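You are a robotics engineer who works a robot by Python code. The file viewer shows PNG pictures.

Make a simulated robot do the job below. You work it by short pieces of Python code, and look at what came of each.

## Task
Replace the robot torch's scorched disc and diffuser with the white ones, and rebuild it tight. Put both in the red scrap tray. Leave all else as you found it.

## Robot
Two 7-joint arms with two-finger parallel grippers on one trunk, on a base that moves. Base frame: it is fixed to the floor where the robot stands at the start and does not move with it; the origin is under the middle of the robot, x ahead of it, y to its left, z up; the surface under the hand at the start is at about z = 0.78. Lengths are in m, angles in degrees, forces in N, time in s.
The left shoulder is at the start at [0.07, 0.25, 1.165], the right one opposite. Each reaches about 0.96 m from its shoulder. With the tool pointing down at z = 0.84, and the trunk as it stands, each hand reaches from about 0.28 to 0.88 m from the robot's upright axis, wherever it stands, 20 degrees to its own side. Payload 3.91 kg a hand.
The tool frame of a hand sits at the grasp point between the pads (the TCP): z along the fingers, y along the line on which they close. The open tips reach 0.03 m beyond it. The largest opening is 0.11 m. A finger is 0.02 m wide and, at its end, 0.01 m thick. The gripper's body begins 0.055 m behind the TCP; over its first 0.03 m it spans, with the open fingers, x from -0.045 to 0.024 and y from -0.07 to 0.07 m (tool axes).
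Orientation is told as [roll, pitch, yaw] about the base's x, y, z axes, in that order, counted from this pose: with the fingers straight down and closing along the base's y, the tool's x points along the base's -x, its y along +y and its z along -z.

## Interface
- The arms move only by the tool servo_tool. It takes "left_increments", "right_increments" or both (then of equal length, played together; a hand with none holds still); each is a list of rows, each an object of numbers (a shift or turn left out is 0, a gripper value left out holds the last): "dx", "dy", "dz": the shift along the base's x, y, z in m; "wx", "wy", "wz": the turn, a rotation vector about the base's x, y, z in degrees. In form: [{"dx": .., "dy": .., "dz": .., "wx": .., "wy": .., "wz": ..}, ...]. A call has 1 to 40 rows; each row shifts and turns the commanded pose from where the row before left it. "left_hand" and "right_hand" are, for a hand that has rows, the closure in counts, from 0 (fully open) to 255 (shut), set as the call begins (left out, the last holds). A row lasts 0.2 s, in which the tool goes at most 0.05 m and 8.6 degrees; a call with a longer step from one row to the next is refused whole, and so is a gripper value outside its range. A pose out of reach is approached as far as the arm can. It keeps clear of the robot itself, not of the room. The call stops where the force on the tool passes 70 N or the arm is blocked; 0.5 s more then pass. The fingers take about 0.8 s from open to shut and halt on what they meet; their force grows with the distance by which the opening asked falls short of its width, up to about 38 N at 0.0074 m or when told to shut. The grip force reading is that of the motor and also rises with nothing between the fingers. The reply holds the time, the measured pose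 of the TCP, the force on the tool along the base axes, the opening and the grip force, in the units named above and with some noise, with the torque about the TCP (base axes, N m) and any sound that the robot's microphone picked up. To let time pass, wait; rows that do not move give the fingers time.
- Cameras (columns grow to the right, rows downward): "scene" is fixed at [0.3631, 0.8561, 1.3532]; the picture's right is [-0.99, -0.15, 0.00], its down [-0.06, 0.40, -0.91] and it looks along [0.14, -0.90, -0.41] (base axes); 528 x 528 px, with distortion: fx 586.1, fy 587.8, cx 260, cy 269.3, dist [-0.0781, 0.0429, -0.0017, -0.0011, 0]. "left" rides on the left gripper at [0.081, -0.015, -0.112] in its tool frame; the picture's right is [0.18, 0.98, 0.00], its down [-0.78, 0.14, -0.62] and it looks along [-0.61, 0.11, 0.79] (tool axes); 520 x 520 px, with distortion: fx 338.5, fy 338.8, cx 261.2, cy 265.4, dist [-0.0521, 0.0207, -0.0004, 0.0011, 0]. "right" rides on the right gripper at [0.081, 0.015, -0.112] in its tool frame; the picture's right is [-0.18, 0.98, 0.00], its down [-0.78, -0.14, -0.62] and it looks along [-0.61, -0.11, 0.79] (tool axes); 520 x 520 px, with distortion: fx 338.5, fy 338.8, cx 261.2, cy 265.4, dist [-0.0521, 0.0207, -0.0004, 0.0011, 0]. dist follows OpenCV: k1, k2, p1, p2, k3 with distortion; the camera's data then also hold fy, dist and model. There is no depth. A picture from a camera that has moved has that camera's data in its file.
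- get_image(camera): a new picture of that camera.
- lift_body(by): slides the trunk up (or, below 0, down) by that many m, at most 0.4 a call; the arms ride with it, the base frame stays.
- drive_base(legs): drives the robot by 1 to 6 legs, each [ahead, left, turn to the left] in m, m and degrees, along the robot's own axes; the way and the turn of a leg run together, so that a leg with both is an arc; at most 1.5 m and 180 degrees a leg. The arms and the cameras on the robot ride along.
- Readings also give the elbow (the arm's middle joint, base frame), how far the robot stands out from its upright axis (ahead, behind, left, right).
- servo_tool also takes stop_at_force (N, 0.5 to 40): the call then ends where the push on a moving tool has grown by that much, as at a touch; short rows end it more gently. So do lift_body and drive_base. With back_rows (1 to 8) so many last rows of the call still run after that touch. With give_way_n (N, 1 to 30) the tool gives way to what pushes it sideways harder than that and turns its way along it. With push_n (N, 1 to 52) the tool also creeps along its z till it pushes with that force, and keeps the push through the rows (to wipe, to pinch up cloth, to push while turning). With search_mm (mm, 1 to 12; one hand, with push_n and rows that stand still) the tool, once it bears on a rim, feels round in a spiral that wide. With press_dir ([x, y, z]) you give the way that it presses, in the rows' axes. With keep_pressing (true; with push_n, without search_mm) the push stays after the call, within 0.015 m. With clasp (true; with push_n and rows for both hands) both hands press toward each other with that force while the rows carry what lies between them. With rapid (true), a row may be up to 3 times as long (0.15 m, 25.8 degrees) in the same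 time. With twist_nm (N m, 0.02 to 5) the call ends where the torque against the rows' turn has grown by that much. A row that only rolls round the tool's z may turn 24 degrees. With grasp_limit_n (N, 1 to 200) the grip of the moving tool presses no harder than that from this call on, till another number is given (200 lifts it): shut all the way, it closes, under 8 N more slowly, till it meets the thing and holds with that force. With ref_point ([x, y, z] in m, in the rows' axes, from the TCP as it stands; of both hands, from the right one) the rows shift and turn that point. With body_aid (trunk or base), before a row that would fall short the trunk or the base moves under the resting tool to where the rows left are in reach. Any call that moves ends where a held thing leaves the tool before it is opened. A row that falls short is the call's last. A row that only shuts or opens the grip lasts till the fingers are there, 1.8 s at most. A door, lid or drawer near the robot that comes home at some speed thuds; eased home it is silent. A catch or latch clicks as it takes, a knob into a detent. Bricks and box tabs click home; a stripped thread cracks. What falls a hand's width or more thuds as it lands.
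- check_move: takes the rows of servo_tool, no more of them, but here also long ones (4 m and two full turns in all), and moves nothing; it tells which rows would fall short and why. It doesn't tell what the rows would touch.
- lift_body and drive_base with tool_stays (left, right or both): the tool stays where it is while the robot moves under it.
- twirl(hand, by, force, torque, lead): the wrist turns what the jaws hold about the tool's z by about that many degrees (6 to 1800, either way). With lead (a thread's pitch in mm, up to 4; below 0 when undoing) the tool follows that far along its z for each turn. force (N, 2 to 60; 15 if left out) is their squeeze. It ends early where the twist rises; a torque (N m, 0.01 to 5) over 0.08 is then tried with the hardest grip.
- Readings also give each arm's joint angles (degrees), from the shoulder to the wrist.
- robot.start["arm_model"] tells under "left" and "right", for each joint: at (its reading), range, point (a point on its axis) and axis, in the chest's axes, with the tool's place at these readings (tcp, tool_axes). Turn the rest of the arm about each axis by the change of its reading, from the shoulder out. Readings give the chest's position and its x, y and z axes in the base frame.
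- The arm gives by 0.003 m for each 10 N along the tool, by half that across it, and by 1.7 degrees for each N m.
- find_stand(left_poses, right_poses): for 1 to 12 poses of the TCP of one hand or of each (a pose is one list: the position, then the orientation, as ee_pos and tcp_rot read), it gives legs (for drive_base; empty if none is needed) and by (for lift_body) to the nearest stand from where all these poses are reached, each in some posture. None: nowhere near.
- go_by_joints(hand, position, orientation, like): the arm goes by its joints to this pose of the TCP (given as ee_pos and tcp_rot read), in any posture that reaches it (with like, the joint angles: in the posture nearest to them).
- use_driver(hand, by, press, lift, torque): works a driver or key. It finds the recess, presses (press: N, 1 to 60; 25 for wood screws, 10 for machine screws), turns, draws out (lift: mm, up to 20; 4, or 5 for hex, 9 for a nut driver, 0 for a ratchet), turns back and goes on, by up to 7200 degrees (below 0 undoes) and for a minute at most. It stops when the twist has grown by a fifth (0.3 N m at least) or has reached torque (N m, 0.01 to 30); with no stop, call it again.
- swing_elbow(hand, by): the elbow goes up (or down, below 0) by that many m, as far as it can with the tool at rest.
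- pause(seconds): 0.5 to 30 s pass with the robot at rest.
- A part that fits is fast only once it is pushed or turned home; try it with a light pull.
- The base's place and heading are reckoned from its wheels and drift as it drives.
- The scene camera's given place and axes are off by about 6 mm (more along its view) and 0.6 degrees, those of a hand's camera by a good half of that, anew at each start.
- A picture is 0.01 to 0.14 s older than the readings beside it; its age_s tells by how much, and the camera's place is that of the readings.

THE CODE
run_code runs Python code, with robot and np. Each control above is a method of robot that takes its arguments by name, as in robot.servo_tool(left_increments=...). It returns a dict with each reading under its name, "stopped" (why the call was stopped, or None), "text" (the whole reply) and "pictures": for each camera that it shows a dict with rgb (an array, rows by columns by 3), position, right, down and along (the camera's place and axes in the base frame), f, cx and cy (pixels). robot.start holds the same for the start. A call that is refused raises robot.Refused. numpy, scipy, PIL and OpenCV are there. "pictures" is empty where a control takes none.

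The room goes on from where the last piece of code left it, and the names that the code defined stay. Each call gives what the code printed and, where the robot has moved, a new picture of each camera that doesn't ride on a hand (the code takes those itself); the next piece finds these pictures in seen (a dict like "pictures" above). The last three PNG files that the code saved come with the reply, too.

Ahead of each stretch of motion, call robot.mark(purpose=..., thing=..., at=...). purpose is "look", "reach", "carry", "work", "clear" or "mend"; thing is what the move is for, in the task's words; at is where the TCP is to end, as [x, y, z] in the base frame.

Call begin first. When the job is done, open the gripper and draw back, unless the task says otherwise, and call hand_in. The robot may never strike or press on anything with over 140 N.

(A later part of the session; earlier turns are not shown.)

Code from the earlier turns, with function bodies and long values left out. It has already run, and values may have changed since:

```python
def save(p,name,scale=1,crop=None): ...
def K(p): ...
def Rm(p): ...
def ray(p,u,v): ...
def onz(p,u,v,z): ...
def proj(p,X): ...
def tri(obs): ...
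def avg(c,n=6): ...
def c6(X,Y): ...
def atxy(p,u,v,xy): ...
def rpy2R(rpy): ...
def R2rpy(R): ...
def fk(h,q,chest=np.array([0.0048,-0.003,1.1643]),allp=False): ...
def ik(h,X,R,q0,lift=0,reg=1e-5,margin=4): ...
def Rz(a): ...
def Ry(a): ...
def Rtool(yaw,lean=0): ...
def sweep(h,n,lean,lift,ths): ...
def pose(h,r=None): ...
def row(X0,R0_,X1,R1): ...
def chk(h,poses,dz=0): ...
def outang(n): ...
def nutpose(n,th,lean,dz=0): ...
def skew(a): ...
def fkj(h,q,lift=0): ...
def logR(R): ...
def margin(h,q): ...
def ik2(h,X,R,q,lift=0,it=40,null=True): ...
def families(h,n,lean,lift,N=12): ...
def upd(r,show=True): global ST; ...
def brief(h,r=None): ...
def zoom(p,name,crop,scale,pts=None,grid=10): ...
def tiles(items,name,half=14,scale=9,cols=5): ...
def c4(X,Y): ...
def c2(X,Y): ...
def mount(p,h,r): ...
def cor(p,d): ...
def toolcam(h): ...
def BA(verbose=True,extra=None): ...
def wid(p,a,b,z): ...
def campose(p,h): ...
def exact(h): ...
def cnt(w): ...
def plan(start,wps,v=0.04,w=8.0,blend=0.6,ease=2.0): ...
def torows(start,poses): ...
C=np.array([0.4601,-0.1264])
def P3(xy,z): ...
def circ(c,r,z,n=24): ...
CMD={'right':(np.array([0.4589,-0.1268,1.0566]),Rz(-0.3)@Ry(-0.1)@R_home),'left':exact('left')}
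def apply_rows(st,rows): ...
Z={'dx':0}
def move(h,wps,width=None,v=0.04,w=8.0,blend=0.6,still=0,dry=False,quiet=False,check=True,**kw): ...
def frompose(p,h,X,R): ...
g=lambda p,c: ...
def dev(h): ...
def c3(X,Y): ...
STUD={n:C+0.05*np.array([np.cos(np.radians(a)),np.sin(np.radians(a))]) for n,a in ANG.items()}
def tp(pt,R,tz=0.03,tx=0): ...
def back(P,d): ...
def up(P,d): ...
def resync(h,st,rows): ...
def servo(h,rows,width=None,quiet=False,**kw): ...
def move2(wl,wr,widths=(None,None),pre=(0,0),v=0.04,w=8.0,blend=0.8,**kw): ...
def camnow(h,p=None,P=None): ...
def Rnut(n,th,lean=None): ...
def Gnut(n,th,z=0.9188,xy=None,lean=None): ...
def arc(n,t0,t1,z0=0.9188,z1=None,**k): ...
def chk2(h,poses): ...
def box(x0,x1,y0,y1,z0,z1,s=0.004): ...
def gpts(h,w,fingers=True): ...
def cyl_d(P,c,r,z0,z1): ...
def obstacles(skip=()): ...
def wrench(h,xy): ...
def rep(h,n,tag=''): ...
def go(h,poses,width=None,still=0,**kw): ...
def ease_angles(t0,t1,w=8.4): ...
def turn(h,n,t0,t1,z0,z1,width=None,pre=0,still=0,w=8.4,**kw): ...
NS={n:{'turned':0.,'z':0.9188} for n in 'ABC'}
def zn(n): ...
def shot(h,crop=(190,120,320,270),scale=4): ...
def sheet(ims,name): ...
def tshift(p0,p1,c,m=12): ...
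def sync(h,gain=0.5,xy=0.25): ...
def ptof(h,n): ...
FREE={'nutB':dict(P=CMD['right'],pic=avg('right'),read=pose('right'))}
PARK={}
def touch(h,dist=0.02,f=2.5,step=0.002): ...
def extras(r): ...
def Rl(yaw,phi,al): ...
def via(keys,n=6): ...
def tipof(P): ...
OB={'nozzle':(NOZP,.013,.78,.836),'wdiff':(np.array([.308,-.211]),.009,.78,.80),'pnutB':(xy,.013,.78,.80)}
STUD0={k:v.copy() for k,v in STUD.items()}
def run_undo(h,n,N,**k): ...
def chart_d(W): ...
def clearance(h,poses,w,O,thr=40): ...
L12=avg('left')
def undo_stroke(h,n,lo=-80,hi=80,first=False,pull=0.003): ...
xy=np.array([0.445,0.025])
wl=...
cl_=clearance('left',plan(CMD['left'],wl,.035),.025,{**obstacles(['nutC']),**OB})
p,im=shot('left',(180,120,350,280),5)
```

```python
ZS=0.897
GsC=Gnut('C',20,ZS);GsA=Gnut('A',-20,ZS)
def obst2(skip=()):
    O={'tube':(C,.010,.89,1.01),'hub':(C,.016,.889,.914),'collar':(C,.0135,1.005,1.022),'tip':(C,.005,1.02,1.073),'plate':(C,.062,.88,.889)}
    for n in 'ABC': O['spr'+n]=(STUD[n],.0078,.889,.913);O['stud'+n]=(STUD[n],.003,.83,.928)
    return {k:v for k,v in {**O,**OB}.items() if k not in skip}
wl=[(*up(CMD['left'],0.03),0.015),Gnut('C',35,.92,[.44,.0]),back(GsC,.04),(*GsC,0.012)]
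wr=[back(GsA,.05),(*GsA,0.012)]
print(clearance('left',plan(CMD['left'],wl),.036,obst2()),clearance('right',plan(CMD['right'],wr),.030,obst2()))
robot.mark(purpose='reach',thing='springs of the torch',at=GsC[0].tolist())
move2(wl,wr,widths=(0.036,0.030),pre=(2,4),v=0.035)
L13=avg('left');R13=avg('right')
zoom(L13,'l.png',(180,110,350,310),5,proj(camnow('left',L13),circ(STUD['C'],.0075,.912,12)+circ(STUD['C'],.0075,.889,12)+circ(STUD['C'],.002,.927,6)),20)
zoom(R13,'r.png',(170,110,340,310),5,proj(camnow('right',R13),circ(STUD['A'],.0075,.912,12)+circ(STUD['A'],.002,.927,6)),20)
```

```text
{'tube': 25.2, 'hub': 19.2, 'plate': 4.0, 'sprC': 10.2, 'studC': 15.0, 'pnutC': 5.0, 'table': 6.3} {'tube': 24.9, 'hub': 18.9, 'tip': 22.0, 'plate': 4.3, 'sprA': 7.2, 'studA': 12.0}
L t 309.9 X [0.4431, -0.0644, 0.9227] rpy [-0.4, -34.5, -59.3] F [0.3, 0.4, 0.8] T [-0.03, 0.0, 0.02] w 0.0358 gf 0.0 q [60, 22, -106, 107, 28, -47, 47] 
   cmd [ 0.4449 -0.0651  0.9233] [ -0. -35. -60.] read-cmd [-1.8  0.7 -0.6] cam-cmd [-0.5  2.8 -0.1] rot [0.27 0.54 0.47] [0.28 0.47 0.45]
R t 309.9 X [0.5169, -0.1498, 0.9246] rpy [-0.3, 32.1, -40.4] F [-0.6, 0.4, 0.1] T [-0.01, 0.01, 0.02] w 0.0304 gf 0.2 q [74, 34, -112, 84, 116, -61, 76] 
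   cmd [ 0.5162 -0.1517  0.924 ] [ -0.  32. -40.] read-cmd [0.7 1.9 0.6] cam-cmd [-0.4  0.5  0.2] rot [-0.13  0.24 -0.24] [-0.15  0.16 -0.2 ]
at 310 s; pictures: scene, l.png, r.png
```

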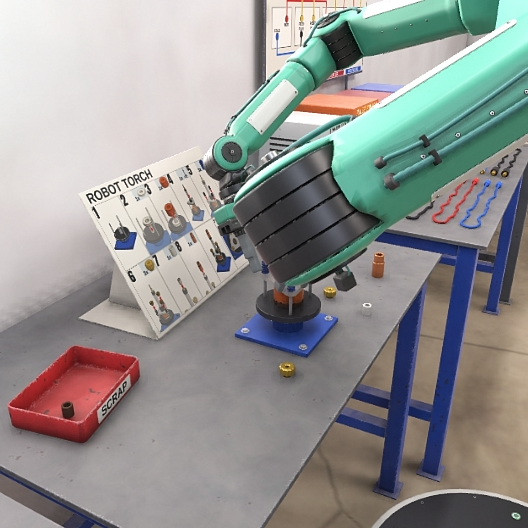

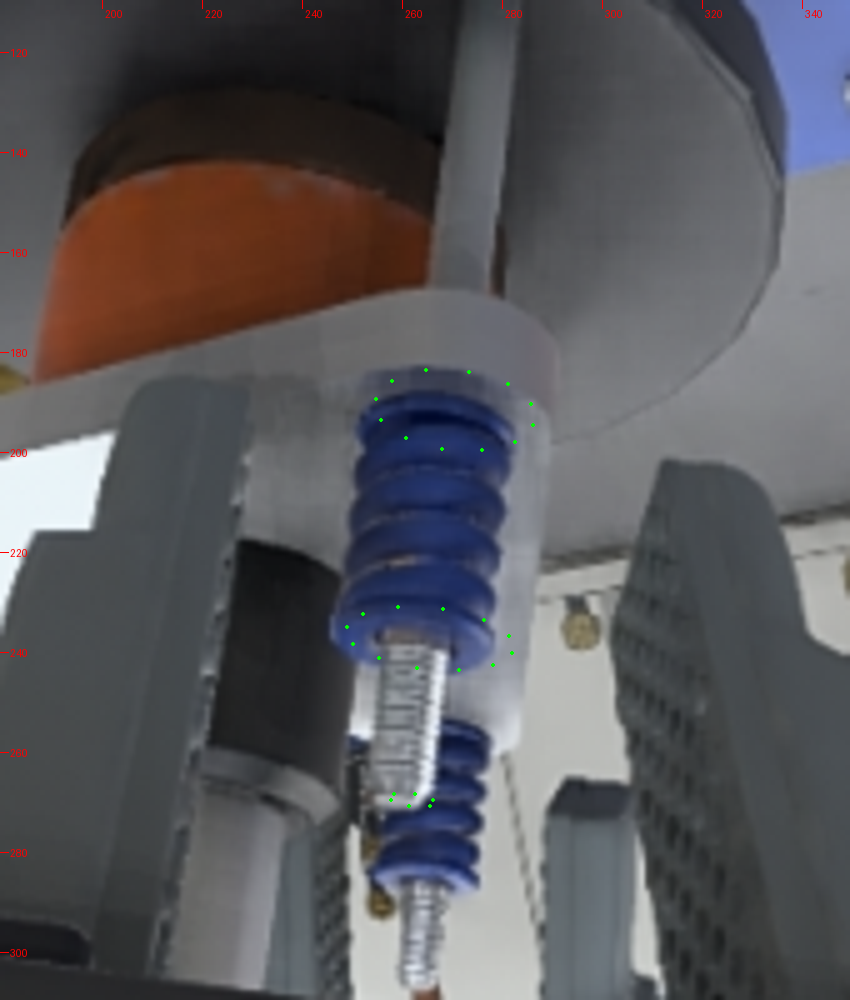

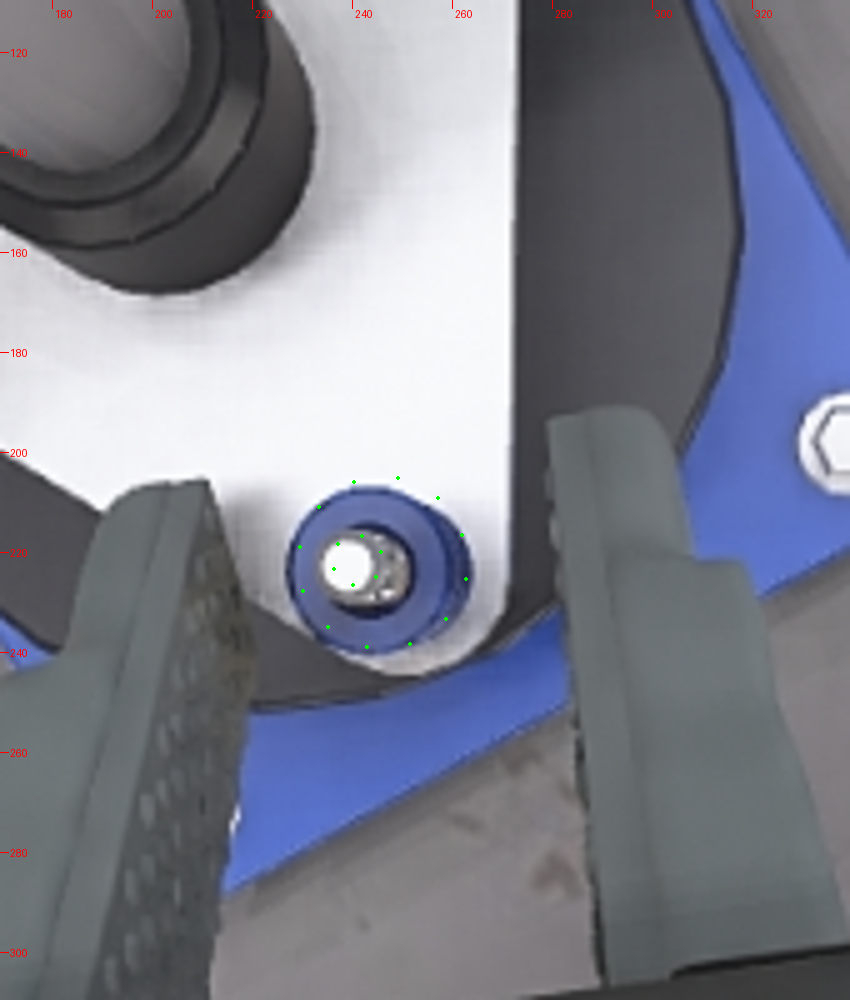

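```python
r=upd(robot.servo_tool(left_increments=[Z]*6,right_increments=[Z]*6,left_hand=255,right_hand=255,grasp_limit_n=12));brief('left');brief('right')
FREE['sprC']=dict(P=CMD['left'],pic=avg('left'),read=pose('left'));FREE['sprA']=dict(P=CMD['right'],pic=avg('right'),read=pose('right'))
robot.mark(purpose='carry',thing='springs of the torch',at=Gnut('C',20,.787,[.52,.04])[0].tolist())
move2([(*up(CMD['left'],0.052),0.01)],[(*up(CMD['right'],0.052),0.01)])
a,ia=shot('left',(200,130,330,290),4);b,ib=shot('right',(190,130,320,290),4)
sheet([zoom(FREE['sprC']['pic'],None,(200,130,330,290),4,None,20),ia],'l.png');sheet([zoom(FREE['sprA']['pic'],None,(190,130,320,290),4,None,20),ib],'r.png')
```

```text
L t 312.6 X [0.443, -0.0631, 0.9241] rpy [-0.2, -34.7, -59.7] F [0.3, -1.0, 2.3] T [-0.05, -0.05, -0.02] w 0.0134 gf 11.0 q [60, 22, -106, 107, 28, -47, 47] 
R t 312.6 X [0.5162, -0.1509, 0.9249] rpy [-0.3, 31.9, -40.4] F [-0.7, -1.5, -1.2] T [-0.02, 0.03, 0.02] w 0.0142 gf 10.1 q [74, 34, -112, 84, 115, -61, 76] 
L t 314.8 X [0.4442, -0.0628, 0.9746] rpy [-0.4, -34.5, -59.6] F [0.2, 0.1, -0.6] T [0.0, 0.02, 0.0] w 0.0134 gf 10.3 q [64, 23, -105, 113, 33, -51, 48] 
   cmd [ 0.4449 -0.0651  0.9753] [ -0. -35. -60.] read-cmd [-0.7  2.3 -0.7] cam-cmd [0.5 2.7 0.4] rot [0.27 0.54 0.17] [0.19 0.37 0.06]
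R t 314.8 X [0.5165, -0.1507, 0.978] rpy [-0.2, 31.9, -40.4] F [0.4, 0.0, 0.8] T [0.0, 0.02, 0.02] w 0.0142 gf 10.8 q [79, 37, -112, 90, 116, -63, 80] 
   cmd [ 0.5162 -0.1517  0.976 ] [ -0.  32. -40.] read-cmd [0.3 1.  2. ] cam-cmd [ 0.1 -0.1  2.1] rot [-0.19  0.03 -0.29] [-0.14 -0.04 -0.13]
at 315 s; pictures: scene, l.png, r.png
```

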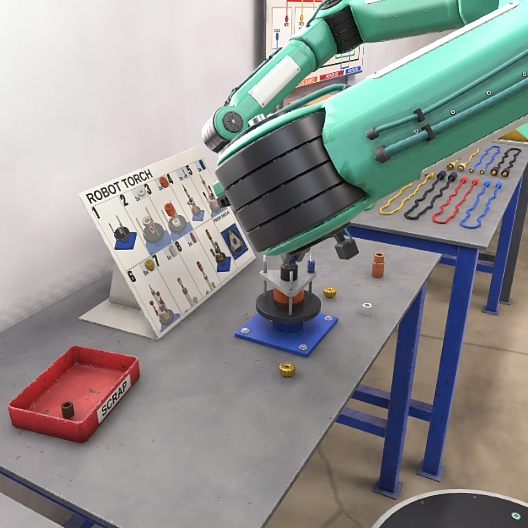

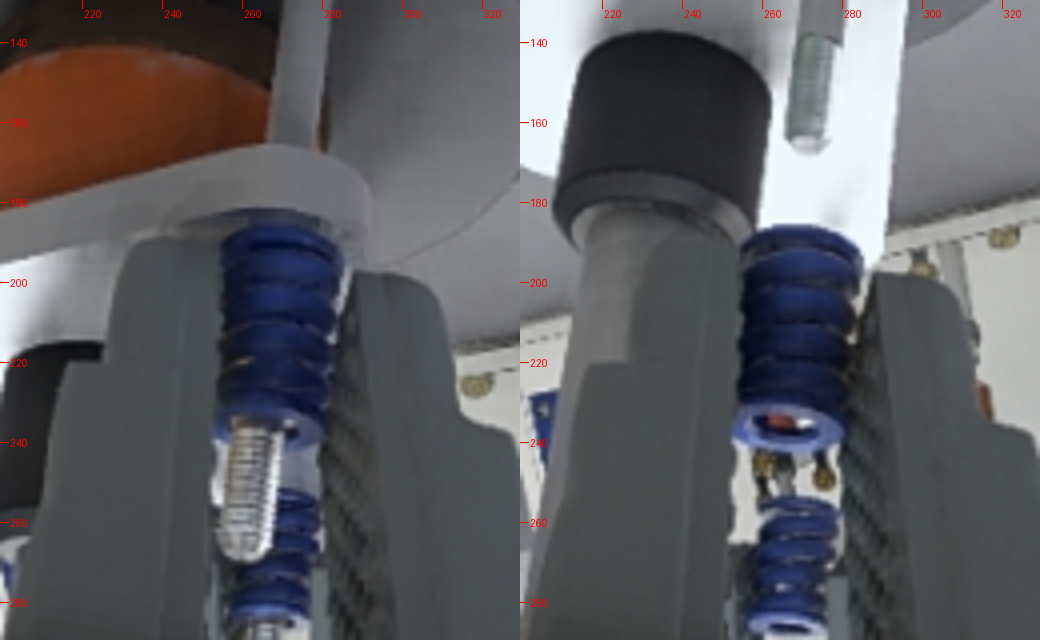

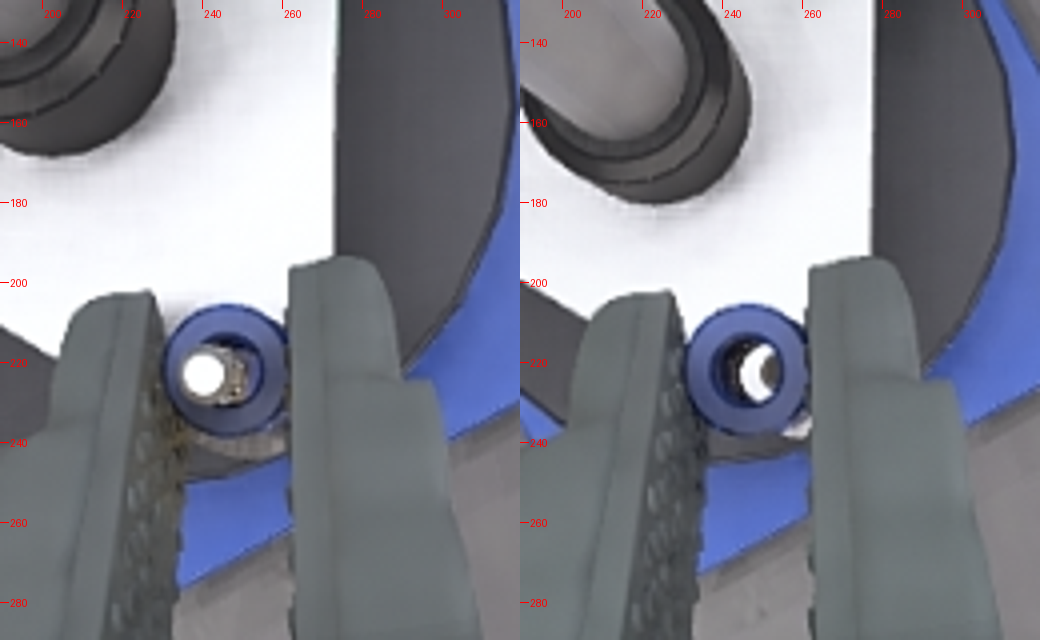

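```python
xyC=np.array([.525,.035]);xyA=np.array([.49,-.365])
wl=[Gnut('C',20,.94,[.495,.0]),Gnut('C',20,.86,xyC),(*Gnut('C',20,.797,xyC),0.022)]
wr=[Gnut('A',-20,.94,[.505,-.28]),Gnut('A',-20,.86,xyA),(*Gnut('A',-20,.797,xyA),0.022)]
print(clearance('left',plan(CMD['left'],wl),.014,obst2(['sprC','sprA'])),clearance('right',plan(CMD['right'],wr),.014,obst2(['sprC','sprA'])))
move2(wl,wr,v=0.035)
touch('left',f=2);touch('right',f=2)
a,ia=shot('left',(200,130,330,290),4);b,ib=shot('right',(190,130,320,290),4);sheet([ia,ib],'r.png')
print(ptof('left','C'),ptof('right','A'))
PARK['sprC']=dict(P=CMD['left'],xy=xyC,pic=a,read=pose('left'));PARK['sprA']=dict(P=CMD['right'],xy=xyA,pic=b,read=pose('right'))
OB['psprC']=(xyC,.008,.78,.804);OB['psprA']=(xyA,.008,.78,.804)
```

```text
{'tube': 30.6, 'studC': 17.7, 'pnutC': 38.1, 'table': 13.0} {'tube': 30.5, 'studA': 18.8, 'pnutA': 37.7, 'table': 13.3}
L t 317.6 X [0.5162, 0.0494, 0.8231] rpy [-0.3, -34.6, -59.7] F [0.8, 0.1, -0.5] T [0.02, 0.01, -0.01] w 0.0134 gf 10.1 q [58, 30, -111, 90, 35, -24, 34] 
   cmd [0.5176 0.0478 0.8233] [ -0. -35. -60.] read-cmd [-1.4  1.6 -0.2] cam-cmd [-1.7  0.7  0.8] rot [0.22 0.41 0.13] [0.2  0.34 0.06]
R t 317.6 X [0.5007, -0.3723, 0.825] rpy [-0.1, 32.0, -40.2] F [-0.4, 0.4, -0.6] T [0.03, 0.0, 0.0] w 0.0142 gf 10.6 q [63, 46, -112, 66, 120, -64, 45] 
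   cmd [ 0.5002 -0.3736  0.824 ] [ -0.  32. -40.] read-cmd [0.5 1.3 1. ] cam-cmd [-0.1  0.4 -0.2] rot [-0.06  0.05 -0.15] [-0.23  0.04 -0.14]
  >> ["stopped in row 7 (left hand): the force on the tool changed by as much as was asked; the commanded pose now lies on the row's line, as far along as the tool got"]
L t 319.5 X [0.5172, 0.0495, 0.8131] rpy [-0.3, -34.6, -59.7] F [1.0, 0.5, 0.5] T [0.0, -0.01, 0.02] w 0.0134 gf 10.9 q [57, 29, -111, 89, 34, -24, 33] 
  >> ["stopped in row 7 (right hand): the force on the tool changed by as much as was asked; the commanded pose now lies on the row's line, as far along as the tool got"]
R t 321.3 X [0.4993, -0.3736, 0.815] rpy [-0.2, 32.1, -40.3] F [0.5, -0.2, 0.2] T [0.05, 0.01, 0.04] w 0.0142 gf 10.6 q [62, 45, -112, 64, 120, -64, 44] 
[0.525  0.035  0.7877] [ 0.49  -0.365  0.788]
at 321 s; pictures: scene, r.png
```

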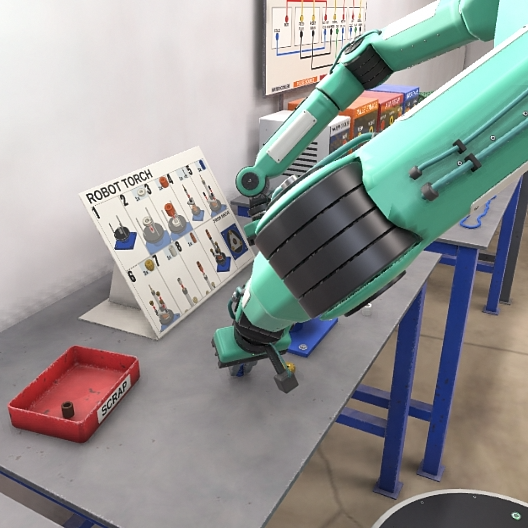

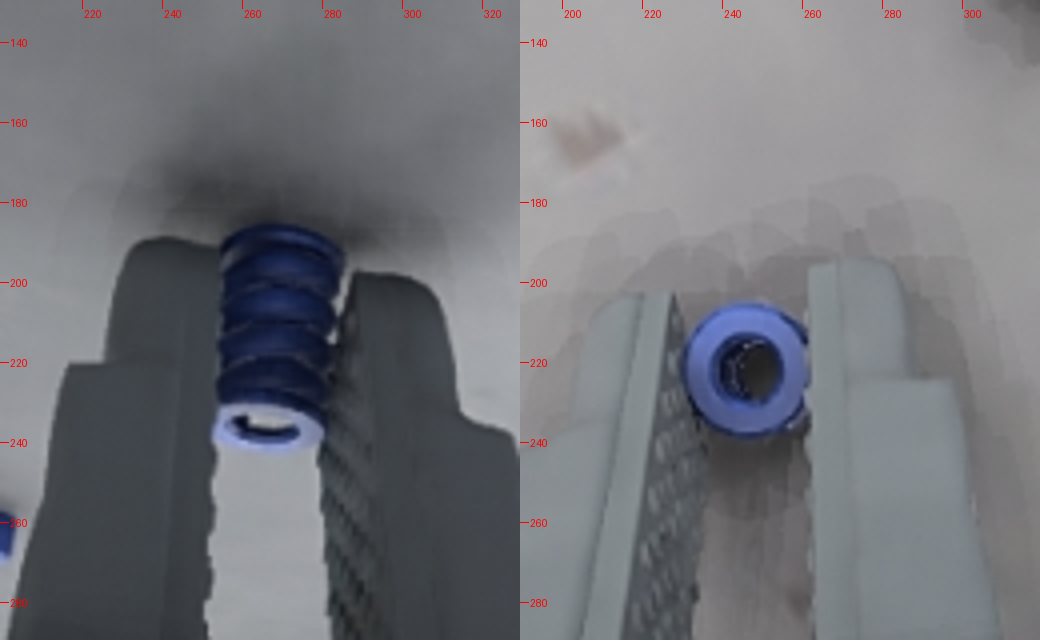

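```python
GsB=Gnut('B',55,ZS,lean=32)
Rp=Rtool(-75,-55);Gp=tp(P3(C,0.965),Rp,0.015)
wr=[(*up(CMD['right'],0.035),0.012),Gnut('B',70,.90,[.46,-.29],lean=32),back(GsB,.045),(*GsB,0.012)]
wl=[(*up(CMD['left'],0.035),0.012),tp([.48,.03,.93],Rtool(-68,-45)),back(Gp,0.10)]
print(clearance('left',plan(CMD['left'],wl),.036,obst2(['sprC','sprA'])),clearance('right',plan(CMD['right'],wr),.030,obst2(['sprC','sprA'])))
print(clearance('left',[back(Gp,d) for d in (0.1,.05,0)],.036,obst2(['sprC','sprA'])))
robot.mark(purpose='reach',thing='last spring of the torch',at=GsB[0].tolist())
move2(wl,wr,widths=(0.036,0.030),pre=(3,3),v=0.035)
R14=avg('right');L14=avg('left')
zoom(R14,'r.png',(170,110,340,310),5,proj(camnow('right',R14),circ(STUD['B'],.0075,.912,12)+circ(STUD['B'],.002,.927,6)),20)
save(L14,'l.png',2)
```

```text
{'pnutC': 26.0, 'psprC': 10.0, 'table': 6.6} {'tube': 13.8, 'hub': 7.8, 'tip': 2.9, 'plate': 4.3, 'sprB': 7.2, 'studB': 12.0, 'pnutA': 32.5, 'psprA': 7.0, 'table': 7.1, 'chart': 39.8}
{'tube': 8.0, 'hub': 34.4, 'collar': 19.2, 'tip': 32.3, 'studA': 29.6, 'sprB': 38.2, 'studB': 28.2}
L t 325.8 X [0.4351, -0.0321, 1.0308] rpy [-0.5, -54.6, -74.4] F [0.3, 0.6, -1.2] T [0.0, -0.05, 0.0] w 0.0353 gf 0.1 q [64, 37, -103, 119, 30, -25, 33] 
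   cmd [ 0.4357 -0.0354  1.031 ] [  0. -55. -75.] read-cmd [-0.6  3.3 -0.2] cam-cmd [0.1 2.1 1. ] rot [0.31 0.38 0.19] [0.22 0.42 0.04]
R t 325.8 X [0.4233, -0.1713, 0.9246] rpy [-0.4, 32.0, -85.1] F [0.0, 0.4, -0.7] T [-0.02, 0.05, -0.02] w 0.0304 gf 0.0 q [75, 51, -122, 111, 87, -27, 137] 
   cmd [ 0.423  -0.1718  0.924 ] [ -0.  32. -85.] read-cmd [0.3 0.5 0.6] cam-cmd [-1.6 -0.1  0.9] rot [-0.03  0.34  0.11] [-0.21  0.36  0.19]
at 326 s; pictures: scene, r.png, l.png
```

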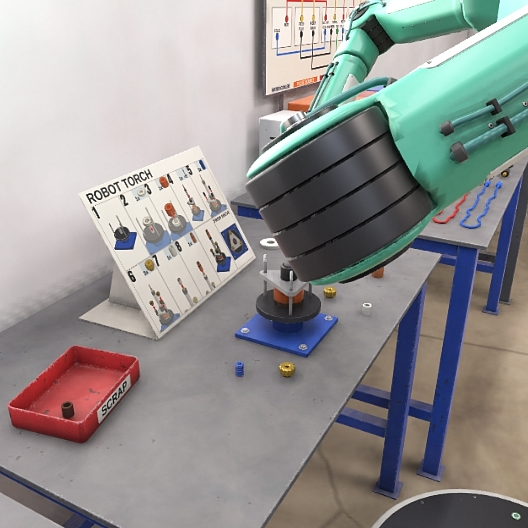

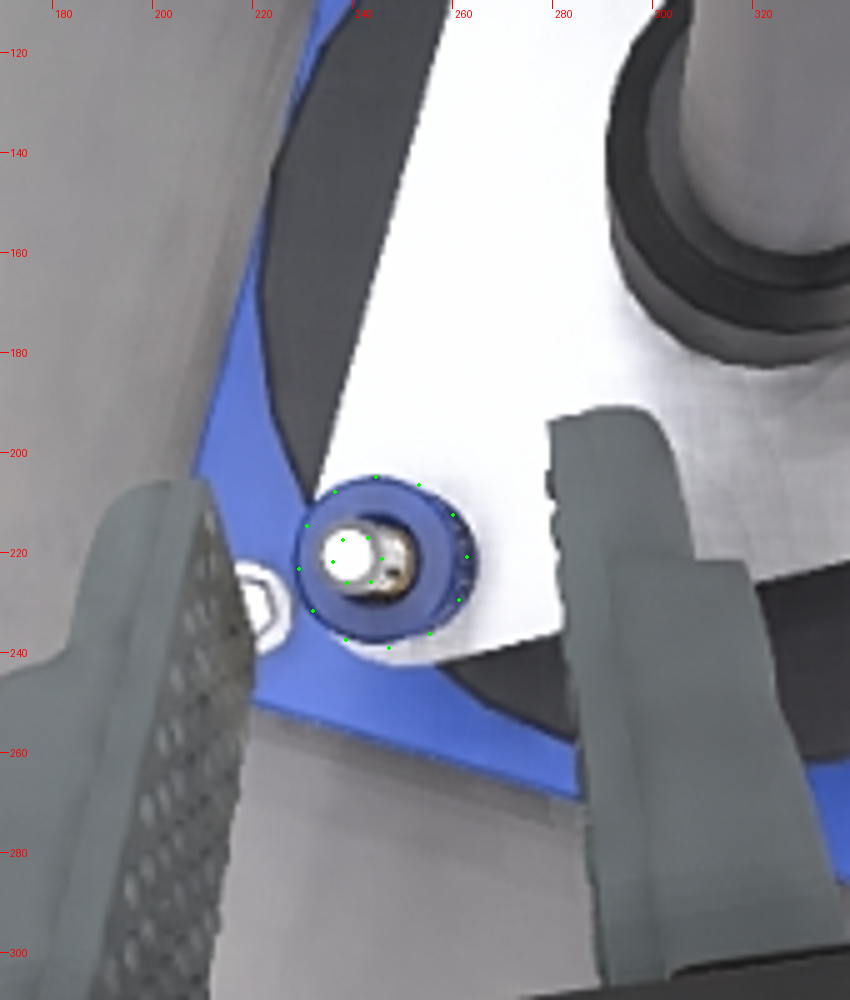

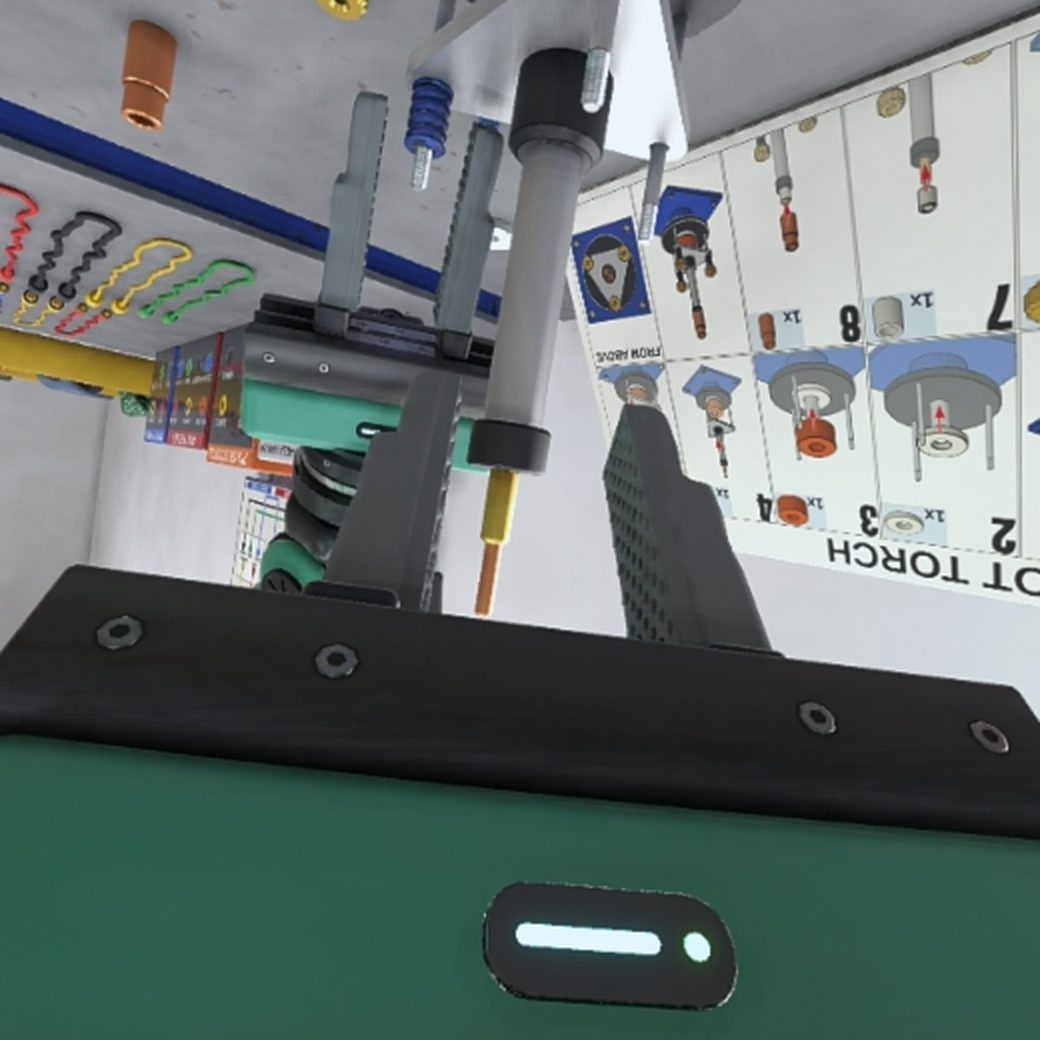

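```python
servo('right',[Z]*5,width=0,grasp_limit_n=12)
FREE['sprB']=dict(P=CMD['right'],pic=avg('right'),read=pose('right'))
xyB=np.array([.395,-.345])
robot.mark(purpose='carry',thing='last spring of the torch',at=Gnut('B',55,.787,xyB,32)[0].tolist())
wr=[(*up(CMD['right'],0.055),0.01),Gnut('B',55,.94,[.405,-.27],32),Gnut('B',55,.86,xyB,32),(*Gnut('B',55,.797,xyB,32),0.022)]
print(clearance('right',plan(CMD['right'],wr),.014,obst2(['sprC','sprA','sprB'])))
move('right',wr,v=0.035,blend=0.5)
touch('right',f=2)
b,ib=shot('right',(190,130,320,290),4);sheet([zoom(FREE['sprB']['pic'],None,(190,130,320,290),4,None,20),ib],'r.png')
PARK['sprB']=dict(P=CMD['right'],xy=xyB,pic=b,read=pose('right'));OB['psprB']=(xyB,.008,.78,.804)
print(CMD['right'][0]+CMD['right'][1]@np.array([-.003,0,.03]))
```

```text
R t 328.2 X [0.423, -0.1711, 0.9251] rpy [-0.3, 31.8, -85.4] F [-0.5, -0.2, -0.1] T [-0.03, 0.0, 0.03] w 0.0139 gf 9.5 q [75, 51, -122, 112, 86, -27, 138] 
{'tube': 19.8, 'hub': 13.8, 'collar': 33.2, 'tip': 4.4, 'plate': 6.8, 'studB': 4.0, 'table': 13.3}
R t 332.1 X [0.3952, -0.3578, 0.8239] rpy [-0.3, 31.9, -85.4] F [-0.3, 0.8, 0.4] T [-0.02, 0.01, 0.0] w 0.0139 gf 9.5 q [61, 64, -118, 93, 122, -28, 82] 
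   cmd [ 0.3962 -0.3583  0.824 ] [ -0.  32. -85.] read-cmd [-1.   0.5 -0.1] cam-cmd [-2.1  1.8  0.7] rot [-0.12  0.25 -0.24] [-0.2   0.34 -0.22]
  >> ["stopped in row 6 (right hand): the force on the tool changed by as much as was asked; the commanded pose now lies on the row's line, as far along as the tool got"]
R t 333.8 X [0.3958, -0.3579, 0.815] rpy [-0.3, 31.9, -85.5] F [-0.6, -0.2, -0.1] T [0.02, -0.02, 0.01] w 0.0139 gf 9.5 q [59, 63, -117, 92, 123, -28, 80] 
[ 0.395  -0.345   0.7883]
at 334 s; pictures: scene, r.png
```

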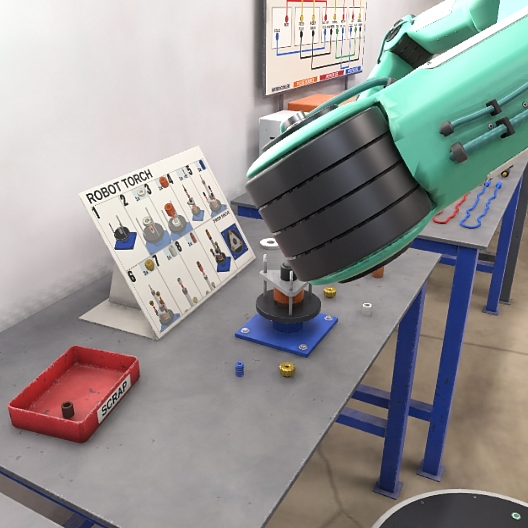

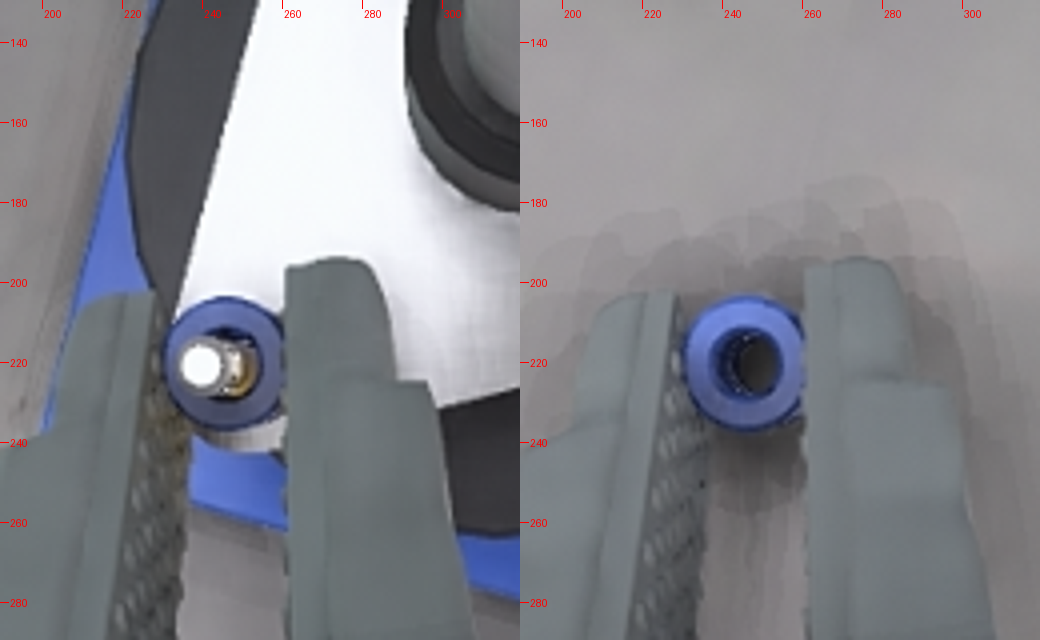

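```python
L14c=camnow('left',L14)
print(proj(L14c,[P3(C,1.072),P3(C,1.0135),P3(C,.9)]), c2(483,612),c2(509,445))
CL=C+np.array([.0009,-.0012])   # torch axis in the left arm's commanded frame
Rp=Rtool(-75,-50);Gp=tp(P3(CL,0.952),Rp,0.015)
Rv=Rtool(40,-8)
WAITR=tp([.365,-.245,.97],Rv)
P=up(CMD['right'],0.035)
wr=[(*P,0.012)]+via([(tipof(P),-85,-85,32),([.385,-.32,.90],-30,-100,20),(tipof(WAITR),40,-140,8)])
wl=[back(Gp,0.04),(*Gp,0.012)]
print(clearance('left',plan(CMD['left'],wl),.036,obst2(['sprC','sprA','sprB'])),clearance('right',plan(CMD['right'],wr),.036,obst2(['sprC','sprA','sprB'])))
robot.mark(purpose='reach',thing='neck plate of the torch',at=Gp[0].tolist())
move2(wl,wr,widths=(0.036,0.036),pre=(6,3),v=0.035)
R15=avg('right');L15=avg('left')
zoom(L15,'l.png',(130,0,400,320),3,proj(camnow('left',L15),circ(CL,.010,.93,12)+circ(CL,.010,.97,12)),20)
save(R15,'r.png',2)
```

```text
[[243.0595 307.0667]
 [255.7338 221.3856]
 [281.1867  51.6709]] (241.25, 305.75) (254.25, 222.25)
{'tube': 7.4, 'hub': 20.9, 'collar': 20.6, 'tip': 23.7, 'studA': 21.3, 'studB': 21.0} {'psprB': 10.0, 'table': 7.4}
L t 339.4 X [0.4579, -0.1157, 0.9619] rpy [-0.6, -49.9, -74.6] F [0.1, 0.6, 0.2] T [-0.01, 0.0, -0.01] w 0.0353 gf 0.1 q [61, 22, -104, 103, 32, -27, 32] 
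   cmd [ 0.458  -0.1165  0.9616] [  0. -50. -75.] read-cmd [-0.1  0.8  0.3] cam-cmd [ 0.5  2.5 -0.3] rot [-0.    0.4  -0.06] [ 0.02  0.29 -0.07]
R t 339.4 X [0.3614, -0.2465, 0.9995] rpy [0.3, -8.2, 39.5] F [-0.5, -0.8, -0.1] T [0.0, 0.0, 0.01] w 0.0356 gf 0.0 q [82, 61, -122, 135, 51, -60, 45] 
   cmd [ 0.3618 -0.2477  0.9997] [ 0. -8. 40.] read-cmd [-0.4  1.2 -0.2] cam-cmd [1.9 0.7 0.3] rot [ 0.36  0.04 -0.46] [ 0.38 -0.04 -0.47]
at 339 s; pictures: scene, l.png, r.png
```

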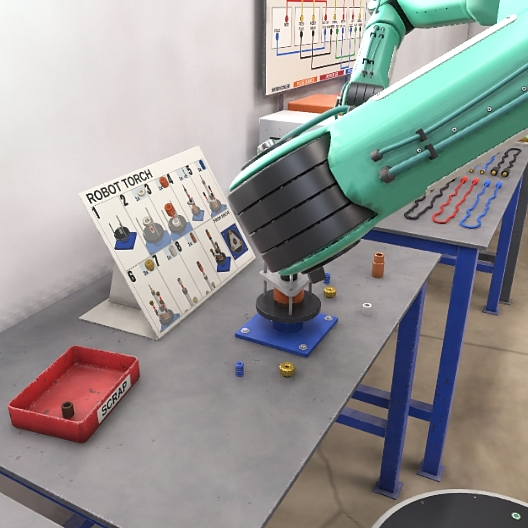

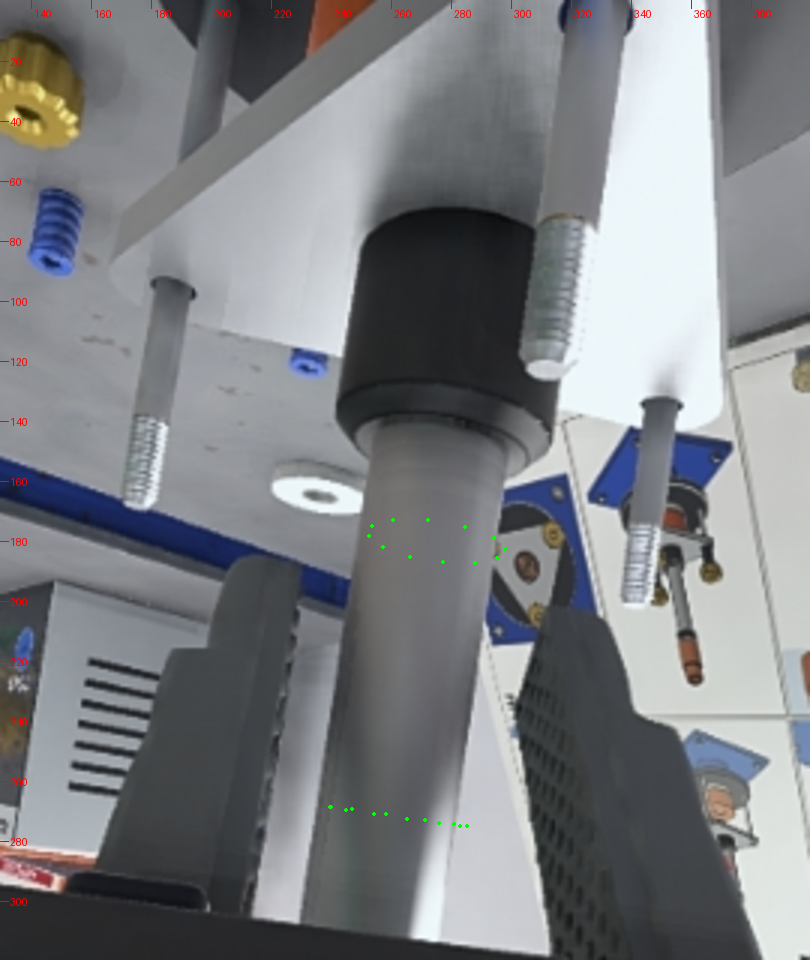

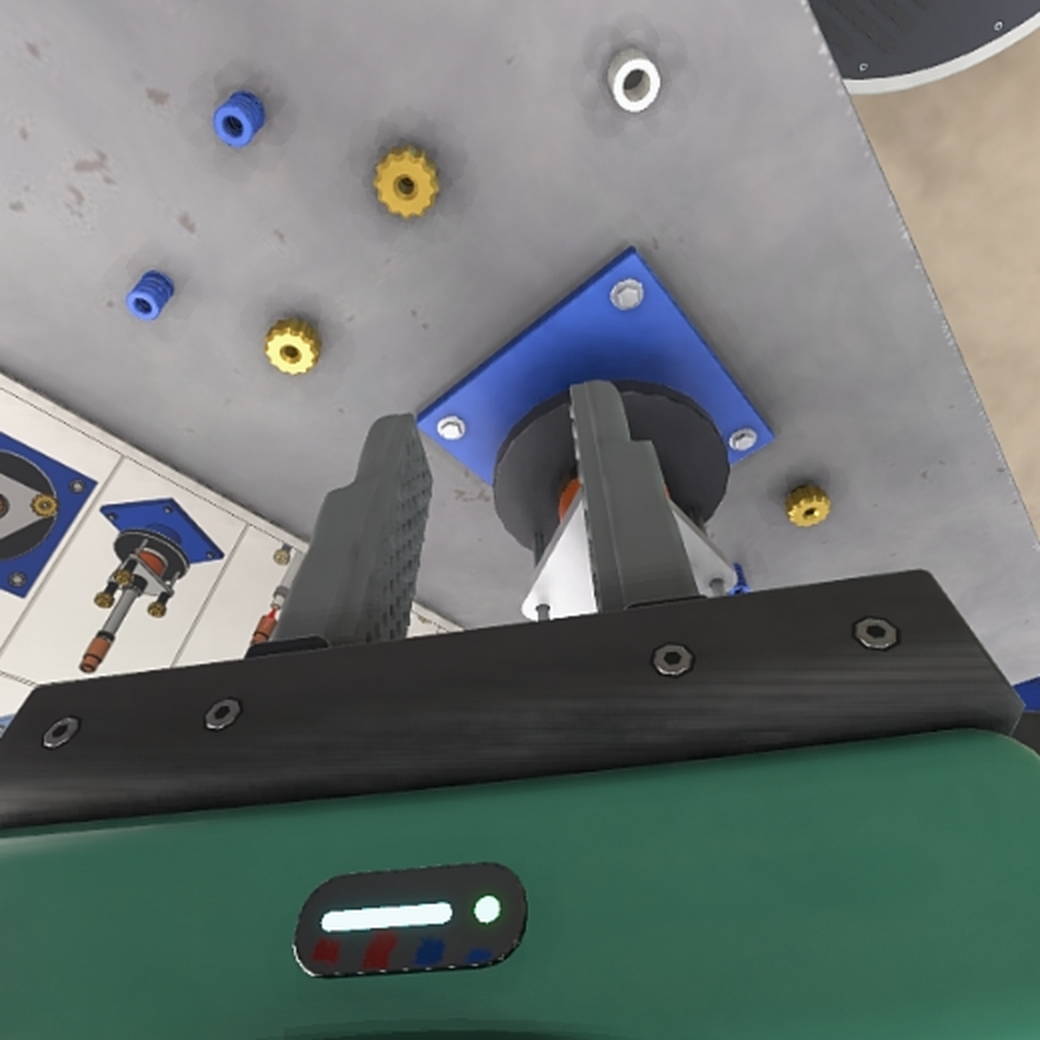

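```python
servo('left',[{'dx':-.00105,'dy':-.0003,'wy':-0.3}]+[Z]*4,width=0,grasp_limit_n=200);dev('left')
PL0=dict(P=CMD['left'],pic=avg('left'),read=pose('left'))
zoom(PL0['pic'],'l.png',(130,0,400,320),3,None,20)
```

```text
L t 340.4 X [0.4564, -0.1148, 0.9618] rpy [-0.3, -49.8, -75.0] F [-0.2, -0.7, -1.0] T [-0.02, 0.08, 0.02] w 0.0191 gf 38.3 q [61, 22, -104, 103, 31, -27, 32] 
   cmd [ 0.457  -0.1168  0.9616] [  0.5 -50.1 -75.3] read-cmd [-0.6  2.   0.2] cam-cmd [-0.8  2.1  1.8] rot [ 0.14  0.54 -0.23] [ 0.06  0.46 -0.14]
at 340 s; pictures: scene, l.png
```

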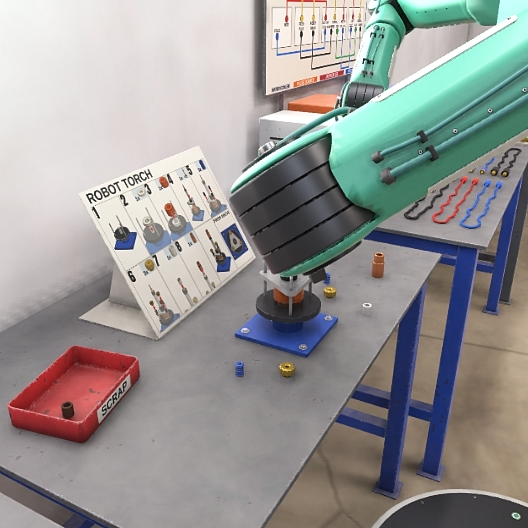

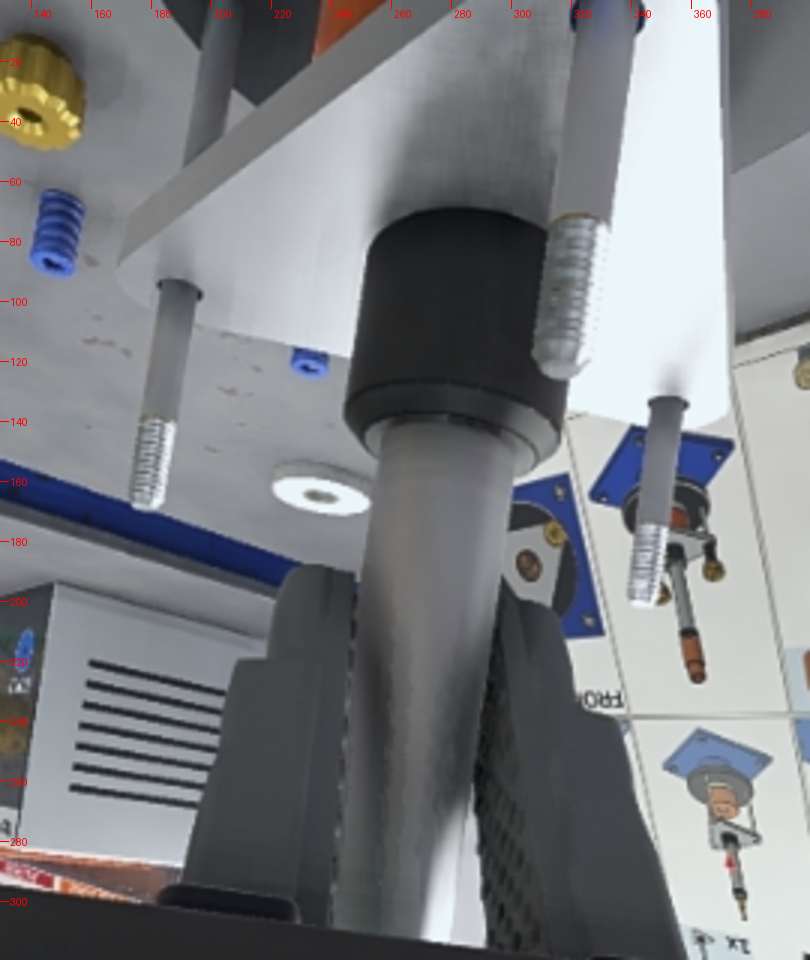

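```python
HOLD=(np.array([0.40,0.30,1.20]),Rz(20)@CMD['left'][1])
robot.mark(purpose='carry',thing='neck plate of the torch',at=HOLD[0].tolist())
r=servo('left',[{'dz':.002}]+[{'dz':.004}]*8+[{'dz':.002}],stop_at_force=14);dev('left')
PL1=dict(P=CMD['left'],pic=avg('left'),read=pose('left'),rpic=avg('right'))
if not r['stopped']:
    r=servo('left',[{'dz':.004}]*4,stop_at_force=10);dev('left')
    PL2=dict(P=CMD['left'],pic=avg('left'),read=pose('left'),rpic=avg('right'))
    sheet([zoom(PL1['pic'],None,(130,0,400,220),3,None,20),zoom(PL2['pic'],None,(130,0,400,220),3,None,20)],'l.png');save(PL2['rpic'],'r.png',2)
```

```text
L t 342.8 X [0.4575, -0.1158, 0.9966] rpy [0.0, -49.7, -75.1] F [-0.5, 1.0, -4.3] T [0.12, 0.05, -0.04] w 0.0191 gf 37.9 q [64, 22, -103, 107, 34, -30, 33] 
   cmd [ 0.457  -0.1168  0.9976] [  0.5 -50.1 -75.3] read-cmd [ 0.5  1.  -1. ] cam-cmd [0.6 2.5 1. ] rot [ 0.29  0.38 -0.1 ] [ 0.28  0.33 -0.15]
L t 344.0 X [0.4569, -0.1158, 1.0141] rpy [0.0, -49.7, -75.1] F [0.0, -0.2, -4.9] T [0.05, 0.0, 0.0] w 0.0191 gf 38.1 q [66, 22, -103, 109, 35, -31, 34] 
   cmd [ 0.457  -0.1168  1.0136] [  0.5 -50.1 -75.3] read-cmd [-0.1  1.   0.5] cam-cmd [0.1 2.2 1.7] rot [ 0.29  0.38 -0.1 ] [ 0.13  0.27 -0.18]
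at 344 s; pictures: scene, l.png, r.png
```

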